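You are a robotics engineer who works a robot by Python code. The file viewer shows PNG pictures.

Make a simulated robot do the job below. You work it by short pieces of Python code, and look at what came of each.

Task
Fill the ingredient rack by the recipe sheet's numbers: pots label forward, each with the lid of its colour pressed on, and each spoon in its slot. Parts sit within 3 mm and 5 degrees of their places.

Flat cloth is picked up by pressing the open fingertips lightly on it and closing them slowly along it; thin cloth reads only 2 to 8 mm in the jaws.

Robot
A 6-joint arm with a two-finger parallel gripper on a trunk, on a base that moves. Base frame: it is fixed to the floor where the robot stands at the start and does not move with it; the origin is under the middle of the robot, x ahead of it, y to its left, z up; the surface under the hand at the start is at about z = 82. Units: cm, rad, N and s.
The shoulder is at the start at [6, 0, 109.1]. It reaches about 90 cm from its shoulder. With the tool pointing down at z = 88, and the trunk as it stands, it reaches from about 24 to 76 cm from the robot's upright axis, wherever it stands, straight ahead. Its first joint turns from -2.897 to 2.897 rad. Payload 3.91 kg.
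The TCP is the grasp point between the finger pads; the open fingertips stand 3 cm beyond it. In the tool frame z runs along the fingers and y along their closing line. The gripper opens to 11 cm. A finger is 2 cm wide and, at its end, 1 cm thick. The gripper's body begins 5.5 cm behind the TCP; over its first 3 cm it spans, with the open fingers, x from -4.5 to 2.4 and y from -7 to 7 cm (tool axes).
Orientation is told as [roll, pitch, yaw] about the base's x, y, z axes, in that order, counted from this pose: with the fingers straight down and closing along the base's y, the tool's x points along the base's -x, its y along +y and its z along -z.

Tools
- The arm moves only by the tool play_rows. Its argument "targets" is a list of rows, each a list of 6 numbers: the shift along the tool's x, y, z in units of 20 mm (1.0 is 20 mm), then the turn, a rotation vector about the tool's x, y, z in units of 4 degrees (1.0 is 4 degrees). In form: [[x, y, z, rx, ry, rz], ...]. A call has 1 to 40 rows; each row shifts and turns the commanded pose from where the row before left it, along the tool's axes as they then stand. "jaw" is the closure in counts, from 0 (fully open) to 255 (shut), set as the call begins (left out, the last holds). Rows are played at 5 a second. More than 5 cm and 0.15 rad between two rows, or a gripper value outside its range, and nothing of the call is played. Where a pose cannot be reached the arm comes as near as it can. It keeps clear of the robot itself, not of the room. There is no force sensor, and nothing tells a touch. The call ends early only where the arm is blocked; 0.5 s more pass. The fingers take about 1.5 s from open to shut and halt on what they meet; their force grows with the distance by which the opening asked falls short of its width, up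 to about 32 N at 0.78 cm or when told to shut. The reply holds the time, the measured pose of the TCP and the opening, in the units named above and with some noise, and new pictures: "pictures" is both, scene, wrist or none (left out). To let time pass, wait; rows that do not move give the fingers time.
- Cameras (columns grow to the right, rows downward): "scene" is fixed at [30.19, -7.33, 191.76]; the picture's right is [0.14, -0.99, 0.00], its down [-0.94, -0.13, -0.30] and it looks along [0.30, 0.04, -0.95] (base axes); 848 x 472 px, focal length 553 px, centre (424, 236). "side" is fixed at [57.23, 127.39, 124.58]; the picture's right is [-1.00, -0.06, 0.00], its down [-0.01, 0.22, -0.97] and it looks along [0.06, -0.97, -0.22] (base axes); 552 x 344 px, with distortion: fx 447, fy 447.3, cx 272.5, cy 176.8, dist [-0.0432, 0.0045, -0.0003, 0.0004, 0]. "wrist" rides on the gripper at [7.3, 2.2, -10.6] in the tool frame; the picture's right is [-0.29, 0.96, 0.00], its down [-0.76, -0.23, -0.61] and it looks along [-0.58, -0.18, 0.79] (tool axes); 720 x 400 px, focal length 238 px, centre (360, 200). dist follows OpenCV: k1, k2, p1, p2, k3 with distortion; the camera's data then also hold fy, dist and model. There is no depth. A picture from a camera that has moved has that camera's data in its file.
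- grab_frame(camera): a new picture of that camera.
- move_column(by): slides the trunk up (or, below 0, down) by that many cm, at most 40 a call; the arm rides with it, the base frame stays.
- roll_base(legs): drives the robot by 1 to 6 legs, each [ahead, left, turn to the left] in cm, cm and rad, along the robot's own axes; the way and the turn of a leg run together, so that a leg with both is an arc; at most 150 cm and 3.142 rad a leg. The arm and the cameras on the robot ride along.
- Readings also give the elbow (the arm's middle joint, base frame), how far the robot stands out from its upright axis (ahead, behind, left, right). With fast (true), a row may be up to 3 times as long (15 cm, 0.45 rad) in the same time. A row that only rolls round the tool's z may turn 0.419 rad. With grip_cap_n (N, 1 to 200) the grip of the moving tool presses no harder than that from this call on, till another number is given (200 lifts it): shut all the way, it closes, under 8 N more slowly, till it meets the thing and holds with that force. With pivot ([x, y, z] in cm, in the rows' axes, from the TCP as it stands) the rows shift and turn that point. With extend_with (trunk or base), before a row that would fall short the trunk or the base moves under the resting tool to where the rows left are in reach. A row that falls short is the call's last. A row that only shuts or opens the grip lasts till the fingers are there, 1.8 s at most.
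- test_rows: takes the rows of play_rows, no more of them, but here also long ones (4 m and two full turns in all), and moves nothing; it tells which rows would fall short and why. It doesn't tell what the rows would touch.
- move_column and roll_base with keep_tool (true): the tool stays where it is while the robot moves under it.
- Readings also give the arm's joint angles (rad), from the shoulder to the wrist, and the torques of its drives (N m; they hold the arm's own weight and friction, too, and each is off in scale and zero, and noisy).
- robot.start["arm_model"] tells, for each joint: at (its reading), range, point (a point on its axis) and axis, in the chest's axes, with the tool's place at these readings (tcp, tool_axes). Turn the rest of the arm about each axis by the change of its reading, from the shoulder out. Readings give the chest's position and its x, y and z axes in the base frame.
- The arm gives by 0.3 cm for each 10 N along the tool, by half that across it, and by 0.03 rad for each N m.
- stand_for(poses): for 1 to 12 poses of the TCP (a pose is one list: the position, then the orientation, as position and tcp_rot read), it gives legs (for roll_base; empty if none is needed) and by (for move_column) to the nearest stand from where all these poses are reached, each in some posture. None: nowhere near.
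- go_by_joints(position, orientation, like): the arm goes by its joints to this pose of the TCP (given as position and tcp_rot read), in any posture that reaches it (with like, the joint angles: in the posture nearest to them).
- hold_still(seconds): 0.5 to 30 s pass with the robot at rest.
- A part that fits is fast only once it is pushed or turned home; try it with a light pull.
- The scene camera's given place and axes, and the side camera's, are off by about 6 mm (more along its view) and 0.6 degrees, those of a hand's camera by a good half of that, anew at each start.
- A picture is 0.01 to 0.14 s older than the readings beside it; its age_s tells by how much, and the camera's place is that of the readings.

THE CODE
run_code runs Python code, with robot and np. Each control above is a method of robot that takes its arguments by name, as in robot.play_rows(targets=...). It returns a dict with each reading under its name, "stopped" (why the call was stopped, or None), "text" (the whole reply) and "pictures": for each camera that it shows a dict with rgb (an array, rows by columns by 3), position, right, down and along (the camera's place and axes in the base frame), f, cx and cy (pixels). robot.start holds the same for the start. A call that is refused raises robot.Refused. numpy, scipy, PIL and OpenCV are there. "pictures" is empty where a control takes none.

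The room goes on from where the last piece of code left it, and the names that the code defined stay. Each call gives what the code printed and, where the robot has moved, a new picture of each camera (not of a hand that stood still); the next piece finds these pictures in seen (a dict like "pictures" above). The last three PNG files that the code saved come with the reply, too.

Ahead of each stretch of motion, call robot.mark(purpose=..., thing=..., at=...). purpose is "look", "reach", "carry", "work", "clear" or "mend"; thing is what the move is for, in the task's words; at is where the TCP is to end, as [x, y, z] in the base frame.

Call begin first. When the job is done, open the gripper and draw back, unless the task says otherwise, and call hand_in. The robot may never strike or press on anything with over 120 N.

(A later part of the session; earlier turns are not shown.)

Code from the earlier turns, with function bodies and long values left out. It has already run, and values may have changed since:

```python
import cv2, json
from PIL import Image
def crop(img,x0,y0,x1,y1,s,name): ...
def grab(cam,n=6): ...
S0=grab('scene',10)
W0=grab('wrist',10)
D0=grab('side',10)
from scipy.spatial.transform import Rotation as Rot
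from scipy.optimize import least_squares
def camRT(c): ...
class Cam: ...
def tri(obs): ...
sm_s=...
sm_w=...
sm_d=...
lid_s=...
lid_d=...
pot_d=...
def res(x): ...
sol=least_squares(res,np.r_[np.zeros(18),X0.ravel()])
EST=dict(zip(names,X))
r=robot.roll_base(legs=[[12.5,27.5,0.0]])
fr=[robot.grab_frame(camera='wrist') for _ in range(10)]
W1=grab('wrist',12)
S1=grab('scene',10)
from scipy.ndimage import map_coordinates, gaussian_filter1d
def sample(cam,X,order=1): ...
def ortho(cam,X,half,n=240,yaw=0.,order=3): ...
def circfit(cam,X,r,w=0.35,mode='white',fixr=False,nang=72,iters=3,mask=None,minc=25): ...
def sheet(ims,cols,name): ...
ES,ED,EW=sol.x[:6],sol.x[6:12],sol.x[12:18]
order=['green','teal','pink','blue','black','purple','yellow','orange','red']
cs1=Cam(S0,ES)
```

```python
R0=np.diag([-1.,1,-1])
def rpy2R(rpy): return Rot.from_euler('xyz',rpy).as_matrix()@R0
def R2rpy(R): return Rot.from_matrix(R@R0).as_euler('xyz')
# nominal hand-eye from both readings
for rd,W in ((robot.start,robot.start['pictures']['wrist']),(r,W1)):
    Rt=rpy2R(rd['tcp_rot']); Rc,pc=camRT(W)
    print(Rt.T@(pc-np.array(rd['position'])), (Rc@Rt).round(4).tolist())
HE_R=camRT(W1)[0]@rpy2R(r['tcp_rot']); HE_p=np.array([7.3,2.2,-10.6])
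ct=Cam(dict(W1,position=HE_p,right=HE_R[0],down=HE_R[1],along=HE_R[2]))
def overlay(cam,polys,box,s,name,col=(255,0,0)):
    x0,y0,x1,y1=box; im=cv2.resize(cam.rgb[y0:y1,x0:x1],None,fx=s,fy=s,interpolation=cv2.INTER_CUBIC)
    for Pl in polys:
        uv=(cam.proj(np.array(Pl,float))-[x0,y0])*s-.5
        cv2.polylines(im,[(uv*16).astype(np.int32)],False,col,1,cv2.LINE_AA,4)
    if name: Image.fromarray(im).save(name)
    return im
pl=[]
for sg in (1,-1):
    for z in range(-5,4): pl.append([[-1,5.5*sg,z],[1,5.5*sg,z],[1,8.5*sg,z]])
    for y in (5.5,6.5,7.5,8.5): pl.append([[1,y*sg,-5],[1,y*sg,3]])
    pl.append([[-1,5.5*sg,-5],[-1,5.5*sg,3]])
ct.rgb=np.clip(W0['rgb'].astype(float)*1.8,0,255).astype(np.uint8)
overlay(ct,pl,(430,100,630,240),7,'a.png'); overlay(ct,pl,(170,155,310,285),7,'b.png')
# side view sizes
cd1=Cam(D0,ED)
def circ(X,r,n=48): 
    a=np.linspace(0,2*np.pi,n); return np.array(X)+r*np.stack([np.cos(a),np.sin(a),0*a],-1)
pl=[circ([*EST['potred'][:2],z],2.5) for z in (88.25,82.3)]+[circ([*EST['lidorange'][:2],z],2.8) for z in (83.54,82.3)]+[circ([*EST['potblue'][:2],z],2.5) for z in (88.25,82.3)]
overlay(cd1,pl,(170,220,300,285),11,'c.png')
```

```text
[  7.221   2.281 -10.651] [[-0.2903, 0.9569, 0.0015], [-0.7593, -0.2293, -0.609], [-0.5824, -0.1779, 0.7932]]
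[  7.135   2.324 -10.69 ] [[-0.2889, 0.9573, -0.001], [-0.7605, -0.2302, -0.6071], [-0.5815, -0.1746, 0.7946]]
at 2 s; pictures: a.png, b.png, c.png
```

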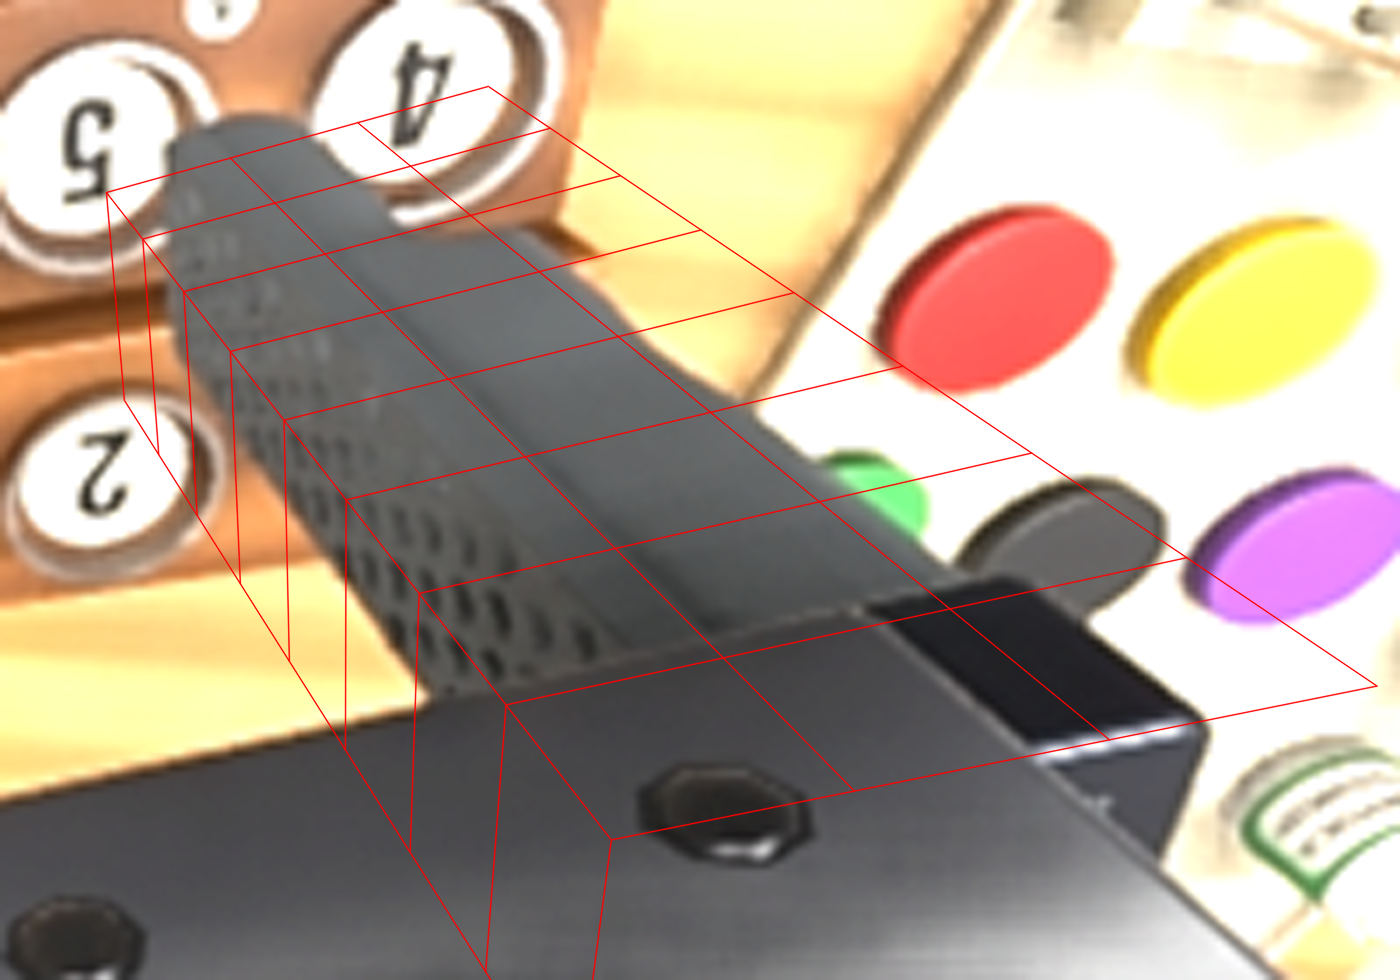

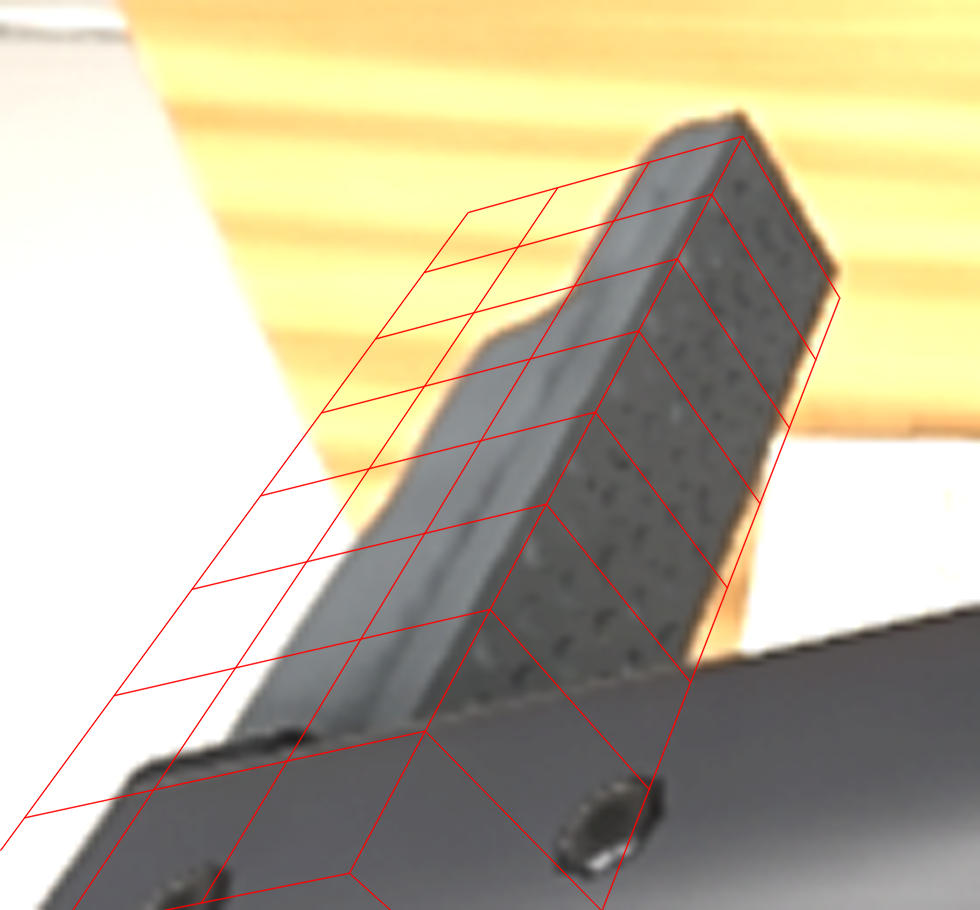

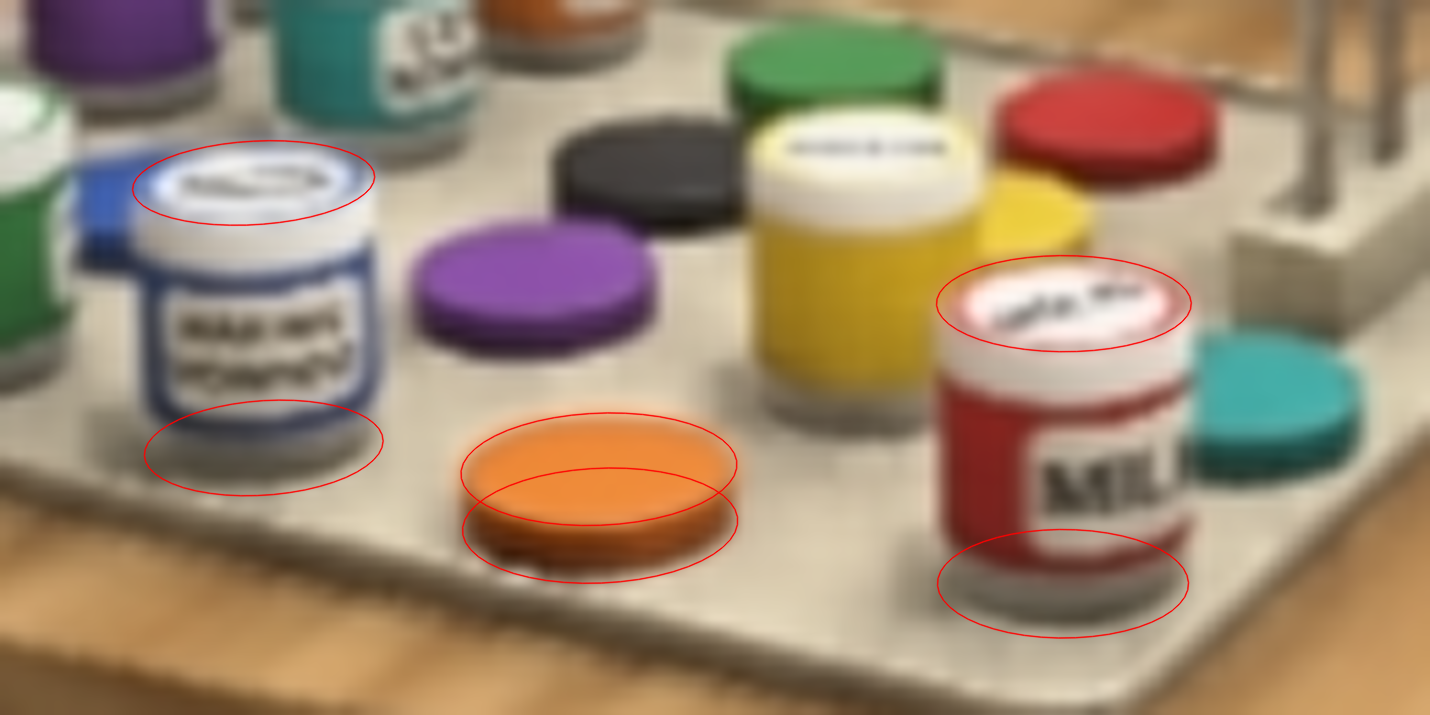

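```python
D2R=np.pi/180
HE_R=(camRT(robot.start['pictures']['wrist'])[0]@rpy2R([0,0,0.0003])); HE_p=np.array([7.22,2.25,-10.62])
def Ryl(yaw,lean): return rpy2R([0,-lean*D2R,yaw*D2R])
def pose(G,yaw,lean,off=0.):
    R=Ryl(yaw,lean); return (np.array(G,float)-R[:,2]*off,R)
def campose(W):
    Rc,pc=camRT(W); R=Rc.T@HE_R; return pc-R@HE_p,R
def smooth(t): t=np.clip(t,0,1); return t*t*(3-2*t)
def rot_interp(Ra,Rb,u):
    a=R2rpy(Ra); b=R2rpy(Rb); return rpy2R(a+(b-a)*u)
def plan(start,way,rad=5.,vmax=4.0,wmax=0.125,acc=1.0,span=(0.,1.),v0=.8,v1=.5,endslow=0.,vslow=1.0,startslow=0.):
    """way: via positions, then the end pose (p,R). Corners are rounded; the hand turns on the way (span: cm left out at start and end if >1 tuple 'cm')."""
    p0,Ra=start; pe,Rb=way[-1]; V=[np.array(p0,float)]+[np.array(w,float) for w in way[:-1]]+[np.array(pe,float)]
    rads=list(rad) if np.iterable(rad) else [rad]*(len(V)-2)
    Q=[V[0]]
    for i in range(1,len(V)-1):
        a,b,c=V[i-1],V[i],V[i+1]; la,lc=np.linalg.norm(b-a),np.linalg.norm(c-b)
        rr=rads[i-1]; ra,rc=(rr if np.iterable(rr) else (rr,rr))
        ra=min(ra,la*(1 if i==1 else .5)); rc=min(rc,lc*(1 if i==len(V)-2 else .5))
        A=b+(a-b)/la*ra; C=b+(c-b)/lc*rc
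        Q+=[(1-u)**2*A+2*u*(1-u)*b+u*u*C for u in np.linspace(0,1,30)]
    Q.append(V[-1]); Q=np.array(Q)
    s=np.r_[0,np.cumsum(np.linalg.norm(np.diff(Q,axis=0),axis=1)+1e-9)]; L=s[-1]
    N=600; ss=np.linspace(0,L,N); Pp=np.stack([np.interp(ss,s,Q[:,k]) for k in range(3)],1)
    sa,sb=(span[1],L-span[2]) if span[0]=='cm' else (span[0]*L,span[1]*L)
    tt=np.clip((ss-sa)/max(sb-sa,1e-9),0,1); u=.5*smooth(tt)+.5*tt
    ea,eb=R2rpy(Ra),R2rpy(Rb); ang=np.linalg.norm(eb-ea)
    dl=np.maximum(np.diff(ss),np.diff(u)*ang*vmax/wmax); l=np.r_[0,np.cumsum(dl)]
    v=np.minimum(vmax,np.minimum(np.sqrt(v0**2*.5+2*acc*l),np.sqrt(v1**2*.5+2*acc*.7*(l[-1]-l))))
    if endslow: v=np.minimum(v,np.sqrt(vslow**2+2*acc*.7*np.clip(L-endslow-ss,0,None)))
    if startslow: v=np.minimum(v,np.sqrt(vslow**2+2*acc*np.clip(ss-startslow,0,None)))
    T=np.r_[0,np.cumsum(dl/(.5*(v[1:]+v[:-1])))]; n=max(1,int(np.ceil(T[-1])))
    out=[]
    for tk in np.linspace(0,T[-1],n+1)[1:]:
        out.append((np.array([np.interp(tk,T,Pp[:,k]) for k in range(3)]),rpy2R(ea+(eb-ea)*np.interp(tk,T,u))))
    return out
def torows(start,poses):
    p,R=start; rows=[]
    for q,Q in poses:
        rows.append([float(x) for x in np.r_[R.T@(q-p)/2,Rot.from_matrix(R.T@Q).as_rotvec()/(4*D2R)]]); p,R=q,Q
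    return rows
LOG=[]
SH=np.array([18.87,27.38,109.0])
def wd(ps): return np.linalg.norm(ps[0]-ps[1][:,2]*20.5-SH)
def play(poses,jaw=None,cap=None,verbose=True):
    global CMD,LAST,MEAS
    rows=torows(CMD,poses); kw={}
    if jaw is not None: kw['jaw']=int(round(jaw))
    if cap is not None: kw['grip_cap_n']=cap
    assert len(rows)<=40,len(rows)
    if np.abs(rows).max()>1e-6:
        assert max(wd(p) for p in poses)<69.3,max(wd(p) for p in poses)
    rr=robot.play_rows(targets=rows,pictures='wrist',**kw)
    LAST=rr; CMD=poses[-1]; MEAS=campose(rr['pictures']['wrist'])
    LOG.append(dict(cmd=CMD,meas=MEAS,cam={k:v for k,v in rr['pictures']['wrist'].items() if k!='rgb'},**{k:rr[k] for k in ('time','position','tcp_rot','gripper_width','joint angles','joint torques','chest position','stopped')}))
    if verbose:
        print('t',rr['time'],'rows',len(rows),'stop',rr['stopped'],'cmd',CMD[0],'meas-cmd',MEAS[0]-CMD[0],'rot(deg)',(Rot.from_matrix(MEAS[1]@CMD[1].T).as_rotvec()/D2R).round(2),'read-meas',np.array(rr['position'])-MEAS[0],'w',rr['gripper_width'],'chest',rr['chest position'])
    if rr['stopped']: print(rr['text']); raise RuntimeError('stopped')
    return rr
def jaw_for(w): return 255*(1-w/11.0)
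CMD=campose(W1); print(CMD[0],R2rpy(CMD[1]))
POT={k:circfit(cs1,EST['pot'+k],2.0,.3)['X'] for k in order}
for nm,ps in dict(green=pose(POT['green']+[0,.1,-1.25],10,12,1.75),pink=pose(POT['pink']+[0,0,-1.25],-8,25,1.75),black=pose(POT['black']+[0,0,-1.25],-45,22,1.75),pinklid=pose([95.5,24.9,83],-2,27,2.3),slotT=pose([56.7,-28.4,96],-7,0),p5=pose([50,-12.5,91.5],51,22,1.75)).items():
    print(nm,round(wd(ps),1),robot.test_rows(targets=torows(CMD,[ps]))['text'])
```

```text
[ 51.772   3.529 117.641] [0.002 0.001 0.004]
green 64.5 every row is in reach
pink 65.0 every row is in reach
black 64.2 every row is in reach
pinklid 66.6 every row is in reach
slotT 67.8 every row is in reach
p5 53.2 every row is in reach
at 2 s; pictures: scene, wrist, side
```

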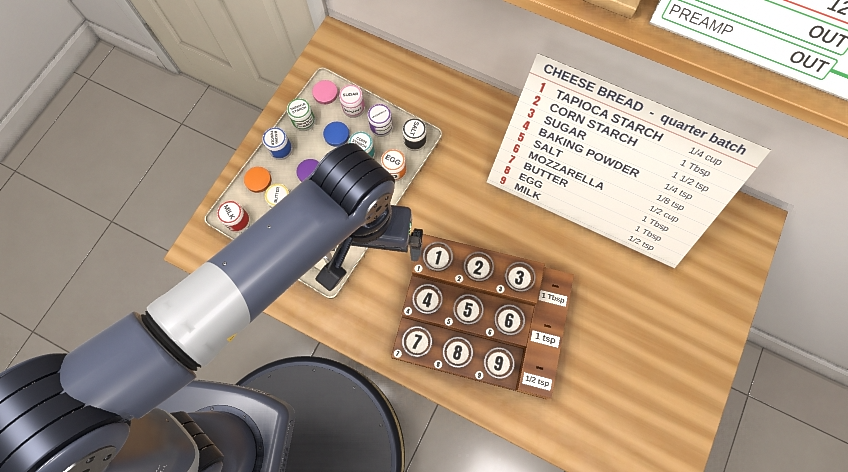

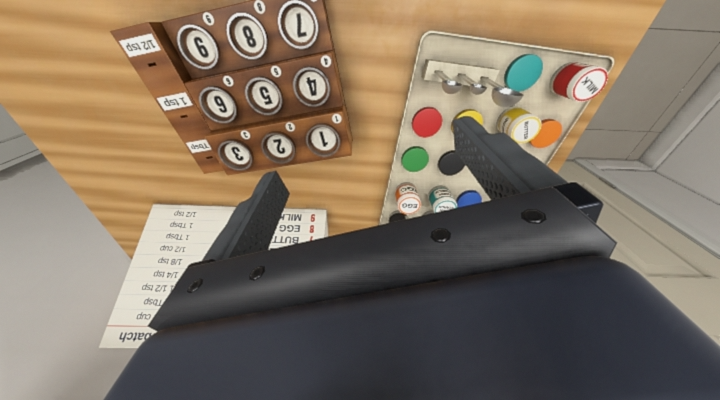

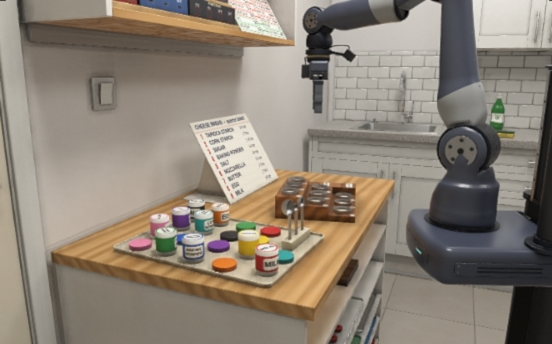

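```python
g=pose(POT['green']+[0,.1,-1.25],10,12,1.75)
hov=(g[0]+[0,0,5.5],g[1])
robot.mark(purpose="reach",thing="tapioca starch pot",at=g[0].round(1).tolist())
ps=plan(CMD,[hov[0]+[-1,-.5,4],hov],rad=[(14,4)])
print(len(ps),max(wd(p) for p in ps))
rr=play(ps,jaw=jaw_for(7.0))
print(rr['text'])
W2=grab('wrist',4)
```

```text
17 64.68692364038374
t 6.6 rows 17 stop None cmd [87.54  28.293 94.211] meas-cmd [-0.169 -0.09  -0.039] rot(deg) [-0.16  0.14  0.15] read-meas [ 0.03  -0.063  0.048] w 6.97 chest [13.05, 27.47, 109.04]
time: 6.6
position: [87.4, 28.14, 94.22]
tcp_rot: [-0.001, -0.205, 0.177]
gripper_width: 6.97
joint angles: [0.003, 1.18, 0.0, 0.641, 0.038, 1.117, -0.19]
joint torques: [-1.23, -26.24, 0.71, -7.65, 0.21, -0.21, -0.14]
elbow: [51.38, 27.37, 125.58]
joints allow a turn about the tool's z of: [3.142, -2.793]
trunk travel left (down, up): [-53.1, 5.9]
robot x, y, heading: [12.85, 27.54, 0.001]
stands out: [78.0, 29.6, 29.6, 29.6]
chest position: [13.05, 27.47, 109.04]
chest axes: [[1.0, 0.0031, -0.0013], [-0.0031, 1.0, -0.0004], [0.0013, 0.0004, 1.0]]
at 7 s; pictures: scene, wrist, side
```

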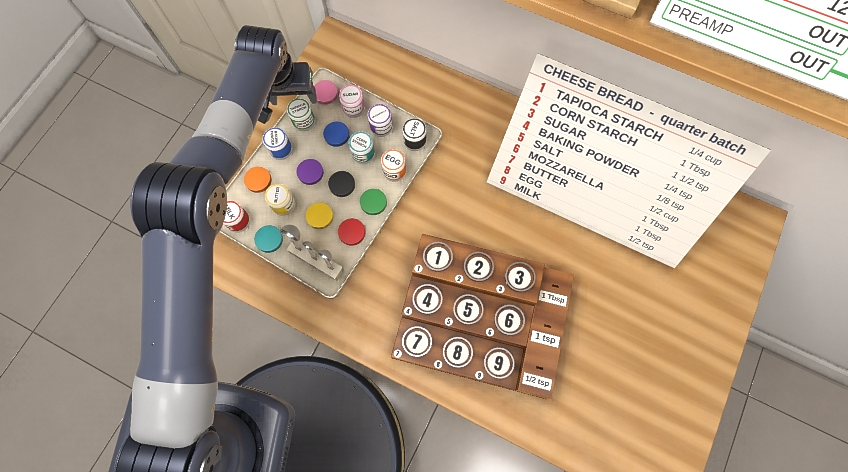

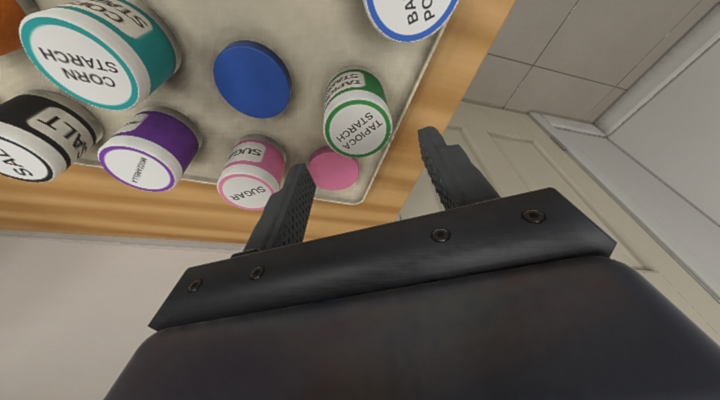

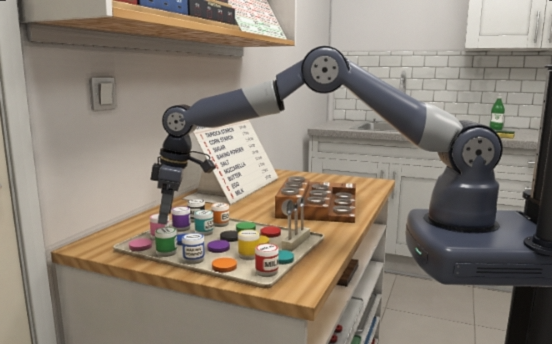

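```python
READS=[(robot.start,robot.start['pictures']['wrist']),(r,W1)]
def upd_HE():
    global HE_R,HE_p
    L=READS+[(l,l['cam']) for l in LOG]
    Rs=[camRT(c)[0]@rpy2R(rd['tcp_rot']) for rd,c in L]; ps=[rpy2R(rd['tcp_rot']).T@(np.array(c['position'])-rd['position']) for rd,c in L]
    HE_R=Rot.from_matrix(Rs).mean().as_matrix(); HE_p=np.mean(ps,0); return np.std(ps,0)
upd_HE(); print(HE_p)
def toolpose(rd,c):
    a=campose(c); b=(np.array(rd['position']),rpy2R(rd['tcp_rot']))
    return (a[0]+b[0])/2,Rot.from_matrix([a[1],b[1]]).mean().as_matrix()
def wcam(tp,e,rgb=None):
    p,R=tp; Rc=HE_R@R.T
    return Cam(dict(position=p+R@HE_p,right=Rc[0],down=Rc[1],along=Rc[2],f=238.4,cx=360.,cy=200.,rgb=rgb),e)
def perturb(tp,d): return tp[0]+d[:3],Rot.from_rotvec(d[3:]).as_matrix()@tp[1]
VIEWS={}  # name -> dict(kind,rgb,tp,obs)
def addview(name,W,rd): VIEWS[name]=dict(kind='w',rgb=W['rgb'],rd=rd,c=W,obs={},d=np.zeros(6))
addview('W0',W0,robot.start); addview('W1',W1,r); addview('W2',W2,rr)
VIEWS['S0']=dict(kind='s',rgb=S0['rgb'],obs={}); VIEWS['S1']=dict(kind='s',rgb=S1['rgb'],obs={}); VIEWS['D0']=dict(kind='d',rgb=D0['rgb'],obs={})
PAR=dict(ES=ES.copy(),ED=ED.copy(),EW=EW.copy(),rack=np.array([50.,-12.3,-6.9*D2R,8.,8.,86.7,2.5]),sm=np.array([-3.1,3.1]),zp=np.array([88.25]),zl=np.array([83.55]),fing=np.array([1.,3.2]))
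LID={k:circfit(cs1,EST['lid'+k],2.8,.4,'col')['X'] for k in order}
for k in order: PAR['pot'+k]=POT[k][:2].copy(); PAR['lid'+k]=LID[k][:2].copy()
def rackpt(u,v,z,P=None):
    x,y,a=(P or PAR)['rack'][:3]; return np.array([x+u*np.cos(a)-v*np.sin(a),y+u*np.sin(a)+v*np.cos(a),z])
def pocket(k,P=None,du=0,dv=0):
    P=P or PAR; _,_,_,pu,pv,z,dz=P['rack']; i=1-(k-1)//3; j=1-(k-1)%3
    return rackpt(i*pu+du,j*pv+dv,z+i*dz,P)
def feat(n,P=None):
    P=P or PAR
    if n.startswith('sm'): return pocket(int(n[2]),P,*P['sm'])
    if n.startswith('big'): return pocket(int(n[3]),P)
    if n.startswith('pot'): return np.r_[P[n],P['zp']]
    if n.startswith('lid'): return np.r_[P[n],P['zl']]
    return P[n]
def getcam(vn,P=None):
    P=P or PAR; v=VIEWS[vn]
    if v['kind']=='s': return Cam(dict(S0,rgb=v['rgb']),P['ES'])
    if v['kind']=='d': return Cam(dict(D0,rgb=v['rgb']),P['ED'])
    return wcam(perturb(v.get('tp') or toolpose(v['rd'],v['c']),P.get('d'+vn,np.zeros(6))),P['EW'],v['rgb'])
FING=[((1,-5.51),(275.7,171.0)),((-1,-5.51),(289.7,193.6)),((1,5.51),(453.9,120.7)),((-1,5.51),(454.6,149.3))]
EXTRA=[]
def BA(verbose=True):
    upd_HE()
    for vn,v in VIEWS.items():
        if v['kind']=='w': PAR.setdefault('d'+vn,np.zeros(6)); v['tp']=toolpose(v['rd'],v['c'])
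    keys=list(PAR); sz=[len(PAR[k]) for k in keys]; ix=np.r_[0,np.cumsum(sz)]
    un=lambda x:{k:x[ix[i]:ix[i+1]] for i,k in enumerate(keys)}
    x0=np.concatenate([PAR[k] for k in keys])
    def f(x,det=False):
        P=un(x); R=[]; info=[]; F={}
        for vn,v in VIEWS.items():
            if v['obs']:
                c=getcam(vn,P); ns=list(v['obs'])
                for n in ns:
                    if n not in F: F[n]=feat(n,P)
                e=c.proj(np.array([F[n] for n in ns]))-np.array([v['obs'][n][0] for n in ns]); sg=np.array([v['obs'][n][1] for n in ns])
                R.append((e/sg[:,None]).ravel()); info.append((vn,ns,e))
            if v['kind']=='w': R.append(P['d'+vn]/np.array([.05]*3+[.001]*3)*(0.3 if vn=='W0' else 1))
        ct=wcam((np.zeros(3),np.eye(3)),P['EW'])
        e=np.array([ct.proj([sx*P['fing'][0],y,P['fing'][1]])-uv for (sx,y),uv in FING]); R.append(e.ravel()/.8); info.append(('fing',[0,1,2,3],e))
        R+=[P['ES']/[.4,.4,.7,.007,.007,.007],P['ED']/[.4,.4,.7,.007,.007,.007],P['EW']/[.25,.25,.25,.004,.004,.004],(P['fing']-[1,3])/[.1,.3],(x-x0)*1e-3]
        for ex in EXTRA: R.append(np.atleast_1d(ex(P)))
        return info if det else np.concatenate(R)
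    so=least_squares(f,x0,loss='soft_l1',f_scale=2.,x_scale='jac',max_nfev=30)
    PAR.update({k:v.copy() for k,v in un(so.x).items()})
    sd=un(np.sqrt(np.diag(np.linalg.pinv(so.jac.T@so.jac))))
    if verbose:
        print('cost',so.cost)
        for vn,ns,e in f(so.x,True): print(vn,len(ns),'rms',np.sqrt((e**2).mean()).round(2),{n:x.round(1).tolist() for n,x in zip(ns,e) if np.abs(x).max()>.8},PAR.get('d'+vn,np.zeros(0))[:3])
        for k in ('EW','rack','sm','zp','zl','fing'): print(k,PAR[k],'sd',sd[k])
    return sd
def detect(vn,names,w=None,minn=.6,show=False):
    v=VIEWS[vn]; c=getcam(vn)
    for n in names:
        X=feat(n); mode='col' if n.startswith('lid') else 'white'
        r0={'sm':.78,'bi':2.1,'po':2.03,'li':2.75}[n[:2]]
        uv=c.proj(X); H,Wd=c.rgb.shape[:2]
        if (X-c.p)@c.R[2]<0 or not(0<uv[0]<Wd and 0<uv[1]<H): continue
        o=circfit(c,X,r0,w or .3,mode)
        if show: print(vn,n,o and (o['X']-X,round(o['r'],2),round(o['n'],2),round(o['rms'],3)))
        if o and o['n']>=minn and abs(o['r']-r0)<.12 and np.linalg.norm(o['X']-X)<.7:
            v['obs'][n]=(o['uv'],(.2 if v['kind']=='s' else .3)*(2 if n.startswith('lid') else 1)*(1 if o['n']>.85 else 2))
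SM=['sm%d'%k for k in range(1,10)]; POTS=['pot'+k for k in order]; LIDS=['lid'+k for k in order]
for k in range(1,10): VIEWS['D0']['obs']['sm%d'%k]=(sm_d[k],.4); VIEWS['S0']['obs']['sm%d'%k]=(sm_s[k],.4)
for k in lid_d: VIEWS['D0']['obs']['lid'+k]=(lid_d[k],.6)
for k in pot_d: VIEWS['D0']['obs']['pot'+k]=(pot_d[k],.5)
for k in sm_w: VIEWS['W0']['obs']['sm%d'%k]=(sm_w[k],.5)
detect('S0',POTS+LIDS)
BA(False)
detect('S1',SM); detect('S0',SM); detect('W0',SM+['lidred','lidyellow','lidpurple','potblue','potyellow'],.45); detect('W1',SM+['lidred','lidteal','lidgreen','potred','potorange','potyellow'],.45,show=True)
detect('W2',POTS+['lidblue','lidpink'],.45,show=True)
sd=BA()
```

```text
[  7.207   2.311 -10.634]
W1 sm1 (array([-0.018,  0.041,  0.   ]), np.float64(0.79), np.float64(1.0), np.float64(0.021))
W1 sm2 (array([-0.013,  0.051,  0.   ]), np.float64(0.79), np.float64(0.96), np.float64(0.022))
W1 sm3 (array([-0.019,  0.049,  0.   ]), np.float64(0.8), np.float64(1.0), np.float64(0.02))
W1 sm4 (array([0.008, 0.049, 0.   ]), np.float64(0.79), np.float64(1.0), np.float64(0.012))
W1 sm5 (array([0.002, 0.046, 0.   ]), np.float64(0.8), np.float64(1.0), np.float64(0.012))
W1 sm6 (array([-0.008,  0.038,  0.   ]), np.float64(0.79), np.float64(1.0), np.float64(0.012))
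W1 sm8 (array([0.033, 0.046, 0.   ]), np.float64(0.78), np.float64(0.72), np.float64(0.01))
W1 sm9 (array([0.02 , 0.043, 0.   ]), np.float64(0.78), np.float64(1.0), np.float64(0.009))
W1 lidred (array([-0.05 ,  0.028,  0.   ]), np.float64(2.81), np.float64(0.68), np.float64(0.03))
W1 lidteal (array([-0.024, -0.022,  0.   ]), np.float64(2.8), np.float64(0.92), np.float64(0.03))
W1 lidgreen (array([-0.037,  0.035,  0.   ]), np.float64(2.82), np.float64(0.78), np.float64(0.028))
W1 potred (array([-0.043, -0.003,  0.   ]), np.float64(2.03), np.float64(1.0), np.float64(0.014))
W1 potorange (array([0.071, 0.061, 0.   ]), np.float64(2.02), np.float64(0.92), np.float64(0.034))
W1 potyellow (array([-0.003,  0.062,  0.   ]), np.float64(2.01), np.float64(0.67), np.float64(0.03))
W2 potgreen (array([-0.194,  0.173,  0.   ]), np.float64(2.06), np.float64(1.0), np.float64(0.006))
W2 potteal (array([-0.207,  0.086,  0.   ]), np.float64(2.07), np.float64(0.94), np.float64(0.005))
W2 potpink (array([-0.128,  0.089,  0.   ]), np.float64(2.07), np.float64(0.81), np.float64(0.013))
W2 potblack (array([-0.175, -0.069,  0.   ]), np.float64(2.1), np.float64(0.53), np.float64(0.008))
W2 potpurple (array([-0.138,  0.043,  0.   ]), np.float64(2.08), np.float64(1.0), np.float64(0.007))
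W2 lidblue (array([-0.154,  0.122,  0.   ]), np.float64(2.82), np.float64(0.89), np.float64(0.018))
W2 lidpink (array([-0.107,  0.206,  0.   ]), np.float64(2.81), np.float64(0.69), np.float64(0.026))
cost 12.509362217349747
W0 12 rms 0.12 {} [ 0.026  0.04  -0.047]
W1 14 rms 0.07 {} [-0.011  0.006  0.011]
W2 6 rms 0.1 {} [ 0.014 -0.011 -0.006]
S0 27 rms 0.09 {} []
S1 9 rms 0.06 {} []
D0 25 rms 0.16 {} []
fing 4 rms 0.42 {} []
EW [-0.315  0.26   0.538 -0.002 -0.001 -0.003] sd [0.038 0.134 0.167 0.002 0.002 0.002]
rack [ 50.304 -10.788  -0.12    8.002   7.999  86.337   2.51 ] sd [706.936 706.678   0.002   0.023   0.023   0.26    0.038]
sm [-3.014  1.403] sd [706.949 706.665]
zp [87.993] sd [0.224]
zl [83.281] sd [0.236]
fing [0.923 2.852] sd [0.027 0.207]
at 7 s; pictures: none, as the robot has not moved
```

```python
c0=pocket(5,None,*PAR['sm']); PAR['sm']=np.array([-3.1,3.1]); PAR['rack'][:2]+=(c0-pocket(5,None,*PAR['sm']))[:2]
BIG=['big%d'%k for k in range(1,10)]
cS=getcam('S1')
for k in range(1,10):
    o=circfit(cS,pocket(k),2.15,.35); print(k,o['X']-pocket(k),round(o['r'],2),round(o['n'],2))
from scipy.ndimage import gaussian_filter
def textang(cam,X,guess,rng=12,ret=False):
    n=160; half=2.0; im=ortho(cam,X,half,n).astype(float).max(-1)
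    g=(np.arange(n)+.5)/n*2*half-half; U,V=np.meshgrid(-g,-g,indexing='ij'); m=U*U+V*V<1.85**2
    wv=np.percentile(im[m],80); d=np.clip((wv*.93-im)/wv,0,None)*m
    A=guess+np.arange(-rng,rng+.01,.25); sc=[]
    for a in A:
        t=(U*np.cos(a*D2R)+V*np.sin(a*D2R))[m]; b=(t+2.2)/.0125; i=np.floor(b).astype(int); fr=b-i
        h=np.bincount(i,d[m]*(1-fr),400)+np.bincount(i+1,d[m]*fr,400)
        sc.append((gaussian_filter1d(h,3,order=1)**2).sum())
    sc=np.array(sc); w=np.clip(sc-(sc.max()-.15*(sc.max()-sc.min())),0,None)
    return float((A*w).sum()/w.sum())
PSI0=dict(green=33,teal=-22,pink=12,blue=-73,black=-103,purple=39,yellow=92,orange=-21,red=-47)
for k in order:
    print(k,feat('pot'+k),[(vn,round(textang(getcam(vn),feat('pot'+k),PSI0[k]),1)) for vn in VIEWS if 'pot'+k in VIEWS[vn]['obs'] and vn!='D0'])
c2=getcam('W2')
sheet([ortho(c2,feat('pot'+k),3,400,PSI0[k]*D2R) for k in ['green','teal','pink','purple','black']]+[ortho(cS,pocket(5),4.5,400,PAR['rack'][2])],3,'a.png')
def unwrap(cam,X,psi,r=2.5,n=(200,520)):
    a=(psi+180+np.linspace(-90,90,n[1]))*D2R; z=np.linspace(0,-6,n[0])
    Pp=np.array(X)+np.stack(np.broadcast_arrays(r*np.cos(a)[None],r*np.sin(a)[None],z[:,None]),-1)
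    im=np.clip(sample(cam,Pp,3),0,255).astype(np.uint8); im[:,n[1]//2]=(255,0,0); return im
sheet([unwrap(c2,feat('pot'+k),PSI0[k]) for k in ['green','teal','pink','purple','black']]+[unwrap(getcam('D0'),feat('potblue'),-73)],2,'b.png')
```

```text
1 [-0.032  0.042  0.   ] 2.1 1.0
2 [-0.031  0.037  0.   ] 2.1 1.0
3 [-0.029  0.025  0.   ] 2.1 1.0
4 [-0.034  0.046  0.   ] 2.1 1.0
5 [-0.036  0.048  0.   ] 2.11 1.0
6 [-0.05   0.041  0.   ] 2.1 1.0
7 [-0.033  0.057  0.   ] 2.11 1.0
8 [-0.053  0.037  0.   ] 2.1 1.0
9 [-0.048  0.025  0.   ] 2.11 1.0
green [88.076 28.084 87.993] [('W2', 32.6), ('S0', 31.2)]
teal [81.929 13.643 87.993] [('W2', -20.9), ('S0', -22.7)]
pink [92.828 17.665 87.993] [('W2', 13.0), ('S0', 14.4)]
blue [80.584 31.676 87.993] [('W0', -73.1), ('S0', -73.1)]
black [86.474  2.962 87.993] [('S0', -102.8)]
purple [88.962 10.788 87.993] [('W2', 38.3), ('S0', 38.5)]
yellow [68.061 28.41  87.993] [('W0', 94.3), ('W1', 94.8), ('S0', 93.5)]
orange [78.754  6.31  87.993] [('W1', -17.4), ('S0', -21.4)]
red [63.156 37.042 87.993] [('W1', -49.9), ('S0', -50.7)]
at 7 s; pictures: a.png, b.png
```

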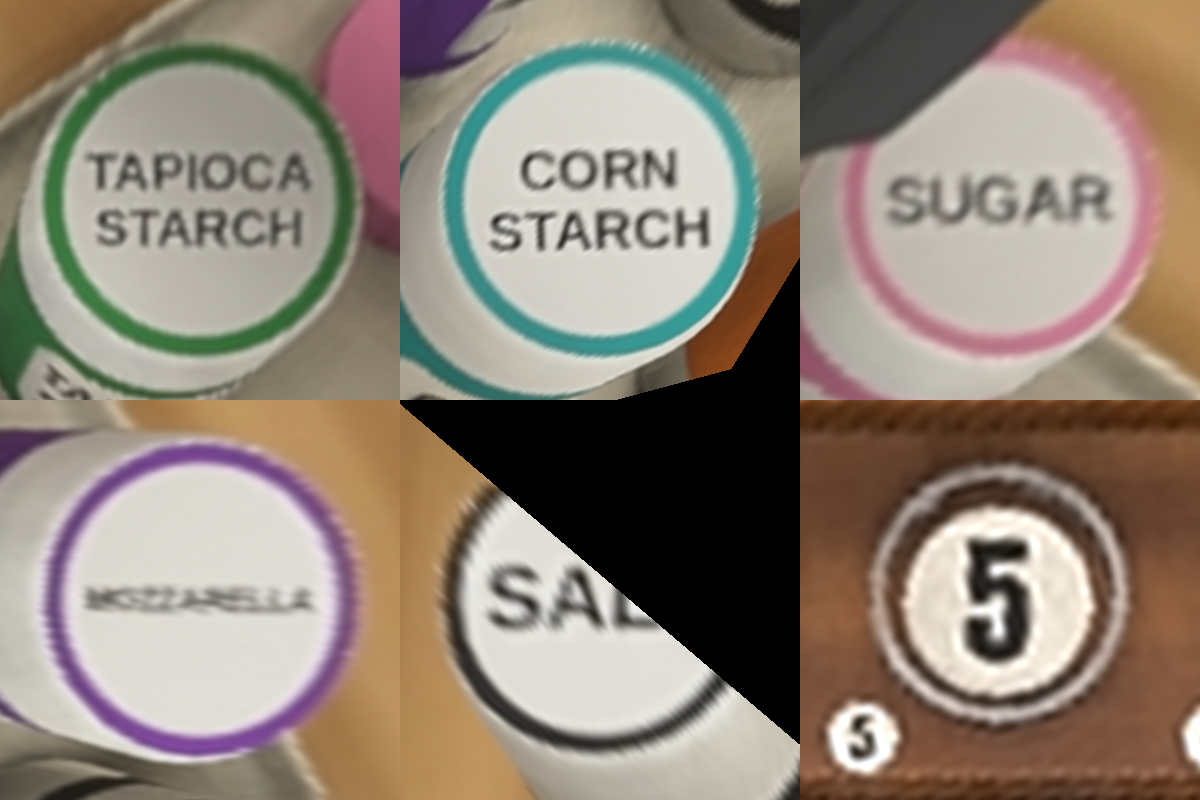

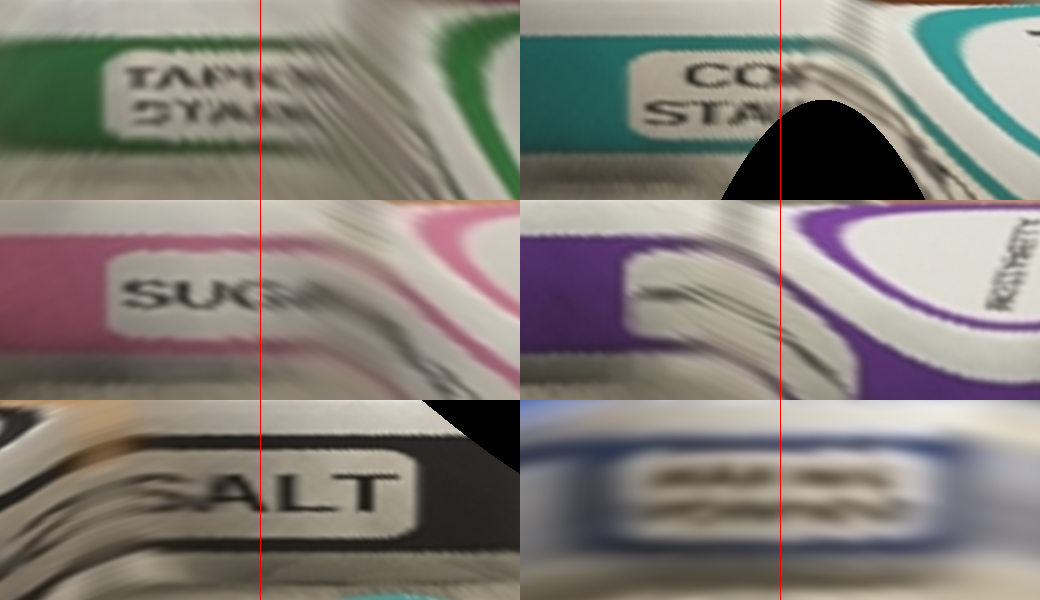

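```python
detect('S1',BIG); detect('S0',BIG[:8]); sd=BA()
def vpose(vn): return perturb(VIEWS[vn]['tp'],PAR['d'+vn])
CMD=vpose('W2'); print(CMD[0],R2rpy(CMD[1])/D2R)
GOFF=1.75; GD=1.25
g=pose(feat('potgreen')-[0,0,GD],10,12,GOFF)
robot.mark(purpose="reach",thing="tapioca starch pot",at=g[0].round(1).tolist())
play(plan(CMD,[g[0]+[0,0,3],g],rad=1.5,span=(0,.6)))
W3=grab('wrist',3); addview('W3',W3,LAST)
def shut(cap=None,jaw=255):
    return play([CMD],jaw=jaw,cap=cap)
rr=shut(cap=200)
W4=grab('wrist',3); addview('W4',W4,LAST)
```

```text
cost 13.260347012725838
W0 12 rms 0.12 {} [ 0.023  0.035 -0.043]
W1 14 rms 0.07 {} [-0.01   0.008  0.011]
W2 6 rms 0.1 {} [ 0.013 -0.011 -0.007]
S0 35 rms 0.08 {} []
S1 18 rms 0.05 {} []
D0 25 rms 0.16 {} []
fing 4 rms 0.42 {} []
EW [-0.314  0.263  0.534 -0.002 -0.001 -0.003] sd [0.038 0.134 0.167 0.002 0.002 0.002]
rack [ 50.146 -12.443  -0.12    8.004   8.002  86.336   2.512] sd [0.095 0.084 0.002 0.023 0.022 0.26  0.036]
sm [-3.056  3.064] sd [0.015 0.016]
zp [87.996] sd [0.225]
zl [83.284] sd [0.237]
fing [0.923 2.847] sd [0.027 0.207]
[87.395 28.126 94.177] [ -0.086 -11.774  10.128]
t 7.9 rows 5 stop None cmd [87.716 28.021 88.458] meas-cmd [ 0.193 -0.023 -0.075] rot(deg) [-0.06 -0.04  0.15] read-meas [-0.068  0.032  0.067] w 6.97 chest [13.07, 27.47, 109.04]
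t 9.1 rows 1 stop None cmd [87.716 28.021 88.458] meas-cmd [ 0.153 -0.063  0.091] rot(deg) [-0.28  0.01 -0.13] read-meas [ 0.021  0.082 -0.019] w 4.89 chest [13.06, 27.47, 109.04]
at 9 s; pictures: scene, wrist, side
```

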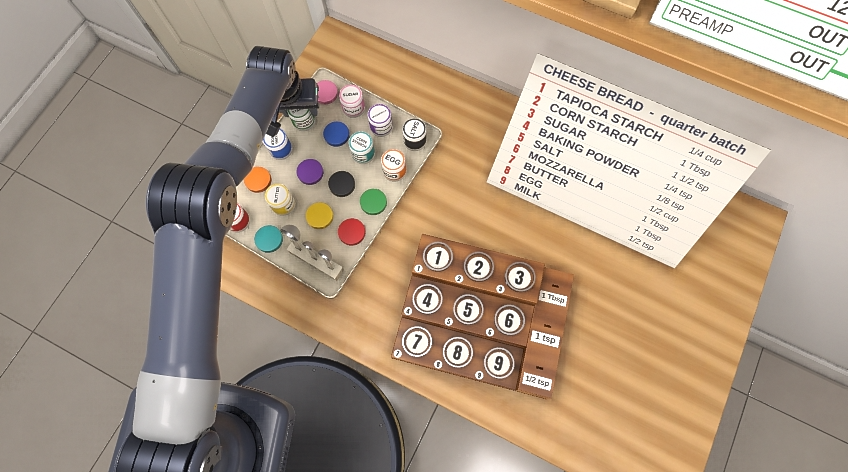

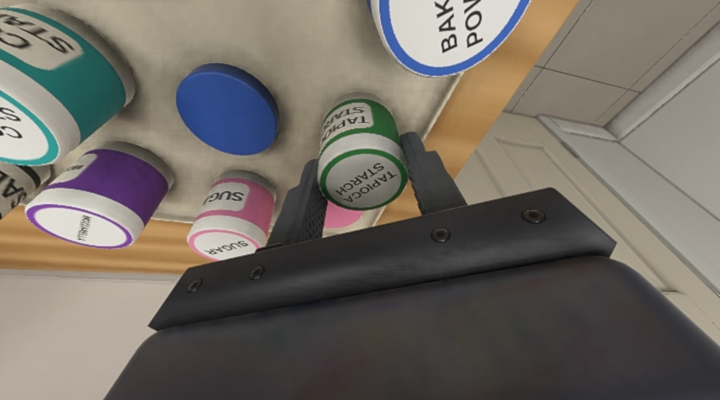

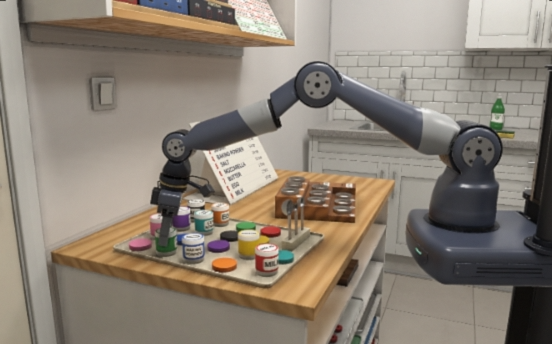

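```python
detect('W3',['potgreen','potpurple','lidblue'],.3,show=True); detect('W4',['potpurple','lidblue'],.3,show=True)
c=getcam('W4'); o=circfit(c,feat('potgreen'),2.05,.3); print(o)
HELD=[]  # uv of held disc centre, and its tool z : must lie on the tool's mid plane
def held_res(P):
    ct=wcam((np.zeros(3),np.eye(3)),P['EW']); out=[]
    for uv,vn,zk in HELD:
        tp=perturb(VIEWS[vn]['tp'],P['d'+vn]); X=wcam(tp,P['EW']).onz(uv,P[zk][0]); out.append((tp[1].T@(X-tp[0]))[1]/.03)
    return np.array(out)
HELD.append((o['uv'],'W4','zp')); EXTRA.append(held_res)
sd=BA(); print(held_res(PAR)*.03)
for vn in ('W3','W4'):
    c=getcam(vn); o=circfit(c,feat('potgreen'),2.05,.3); tp=vpose(vn)
    print(vn,o['X'],o['r'],tp[1].T@(o['X']-tp[0]),textang(c,o['X'],33),tp[0],R2rpy(tp[1])/D2R)
crop(W4['rgb'],280,70,460,250,6,'a.png')
```

```text
W3 potgreen (array([0.061, 0.023, 0.   ]), np.float64(2.05), np.float64(1.0), np.float64(0.007))
W3 potpurple (array([ 0.087, -0.026,  0.   ]), np.float64(2.06), np.float64(1.0), np.float64(0.012))
W3 lidblue (array([0.075, 0.002, 0.   ]), np.float64(2.8), np.float64(0.88), np.float64(0.019))
W4 potpurple (array([ 0.183, -0.276,  0.   ]), np.float64(2.08), np.float64(1.0), np.float64(0.01))
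W4 lidblue (array([ 0.119, -0.132,  0.   ]), np.float64(2.82), np.float64(0.92), np.float64(0.023))
{'X': array([88.241, 28.008, 87.996]), 'r': np.float64(2.0706823732646322), 'n': np.float64(1.0), 'rms': np.float64(0.006195112282491773), 'uv': array([363.763, 183.98 ])}
cost 15.418613587660072
W0 12 rms 0.12 {} [ 0.039  0.057 -0.045]
W1 14 rms 0.07 {} [-0.005  0.01   0.017]
W2 6 rms 0.11 {} [ 0.037 -0.02   0.023]
S0 35 rms 0.08 {} []
S1 18 rms 0.05 {} []
D0 25 rms 0.17 {} []
W3 3 rms 0.04 {} [-0.018 -0.029  0.02 ]
W4 2 rms 0.1 {} [-0.011  0.033 -0.067]
fing 4 rms 0.46 {2: [-1.0, -0.0]} []
EW [-0.282  0.257  0.49  -0.001 -0.001 -0.003] sd [0.031 0.133 0.165 0.002 0.002 0.002]
rack [ 50.171 -12.402  -0.12    7.998   7.997  86.403   2.517] sd [0.09  0.078 0.002 0.022 0.021 0.253 0.036]
sm [-3.055  3.062] sd [0.015 0.016]
zp [88.081] sd [0.214]
zl [83.372] sd [0.226]
fing [0.924 2.826] sd [0.027 0.206]
[-0.016]
W3 [88.068 28.098 88.081] 2.042562852456099 [-0.15   0.064  0.4  ] 32.45672359445435 [87.852 27.996 88.441] [ -0.202 -12.105  10.102]
W4 [88.093 28.066 88.081] 2.0448306971308092 [-0.143 -0.016  0.435] 32.57409829669759 [87.864 28.044 88.477] [ -0.287 -12.011   9.904]
at 9 s; pictures: a.png
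```

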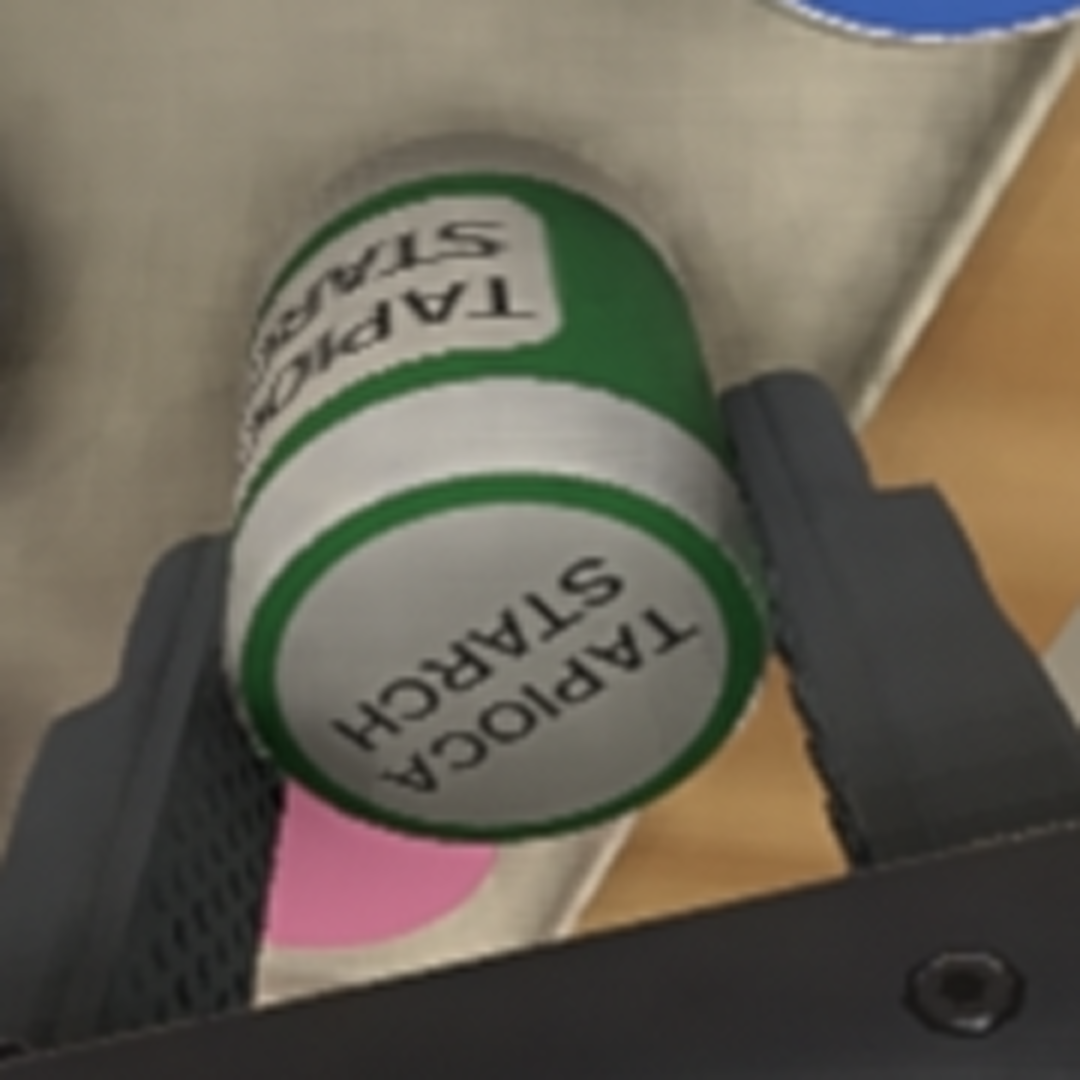

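```python
c=getcam('W3'); Xp=feat('potpurple'); Xl=feat('lidblue'); Xt=feat('potteal'); zp=PAR['zp'][0]; zl=PAR['zl'][0]
pl=[circ(Xp-[0,0,h],2.5) for h in (0,5.6)]+[circ(Xt-[0,0,h],2.5) for h in (5.6,)]+[circ(Xl-[0,0,h],2.8) for h in (0,1.0)]
overlay(c,pl,(20,20,300,260),5,'a.png')
c=getcam('W1'); pl=[]
for k in (4,5,7,8,9,6): pl+=[circ(pocket(k)+[0,0,.8],2.65),circ(pocket(k)+[0,0,.8],3.0)]
overlay(c,pl,(170,0,340,130),8,'b.png')
```

```text
at 9 s; pictures: a.png, b.png
```

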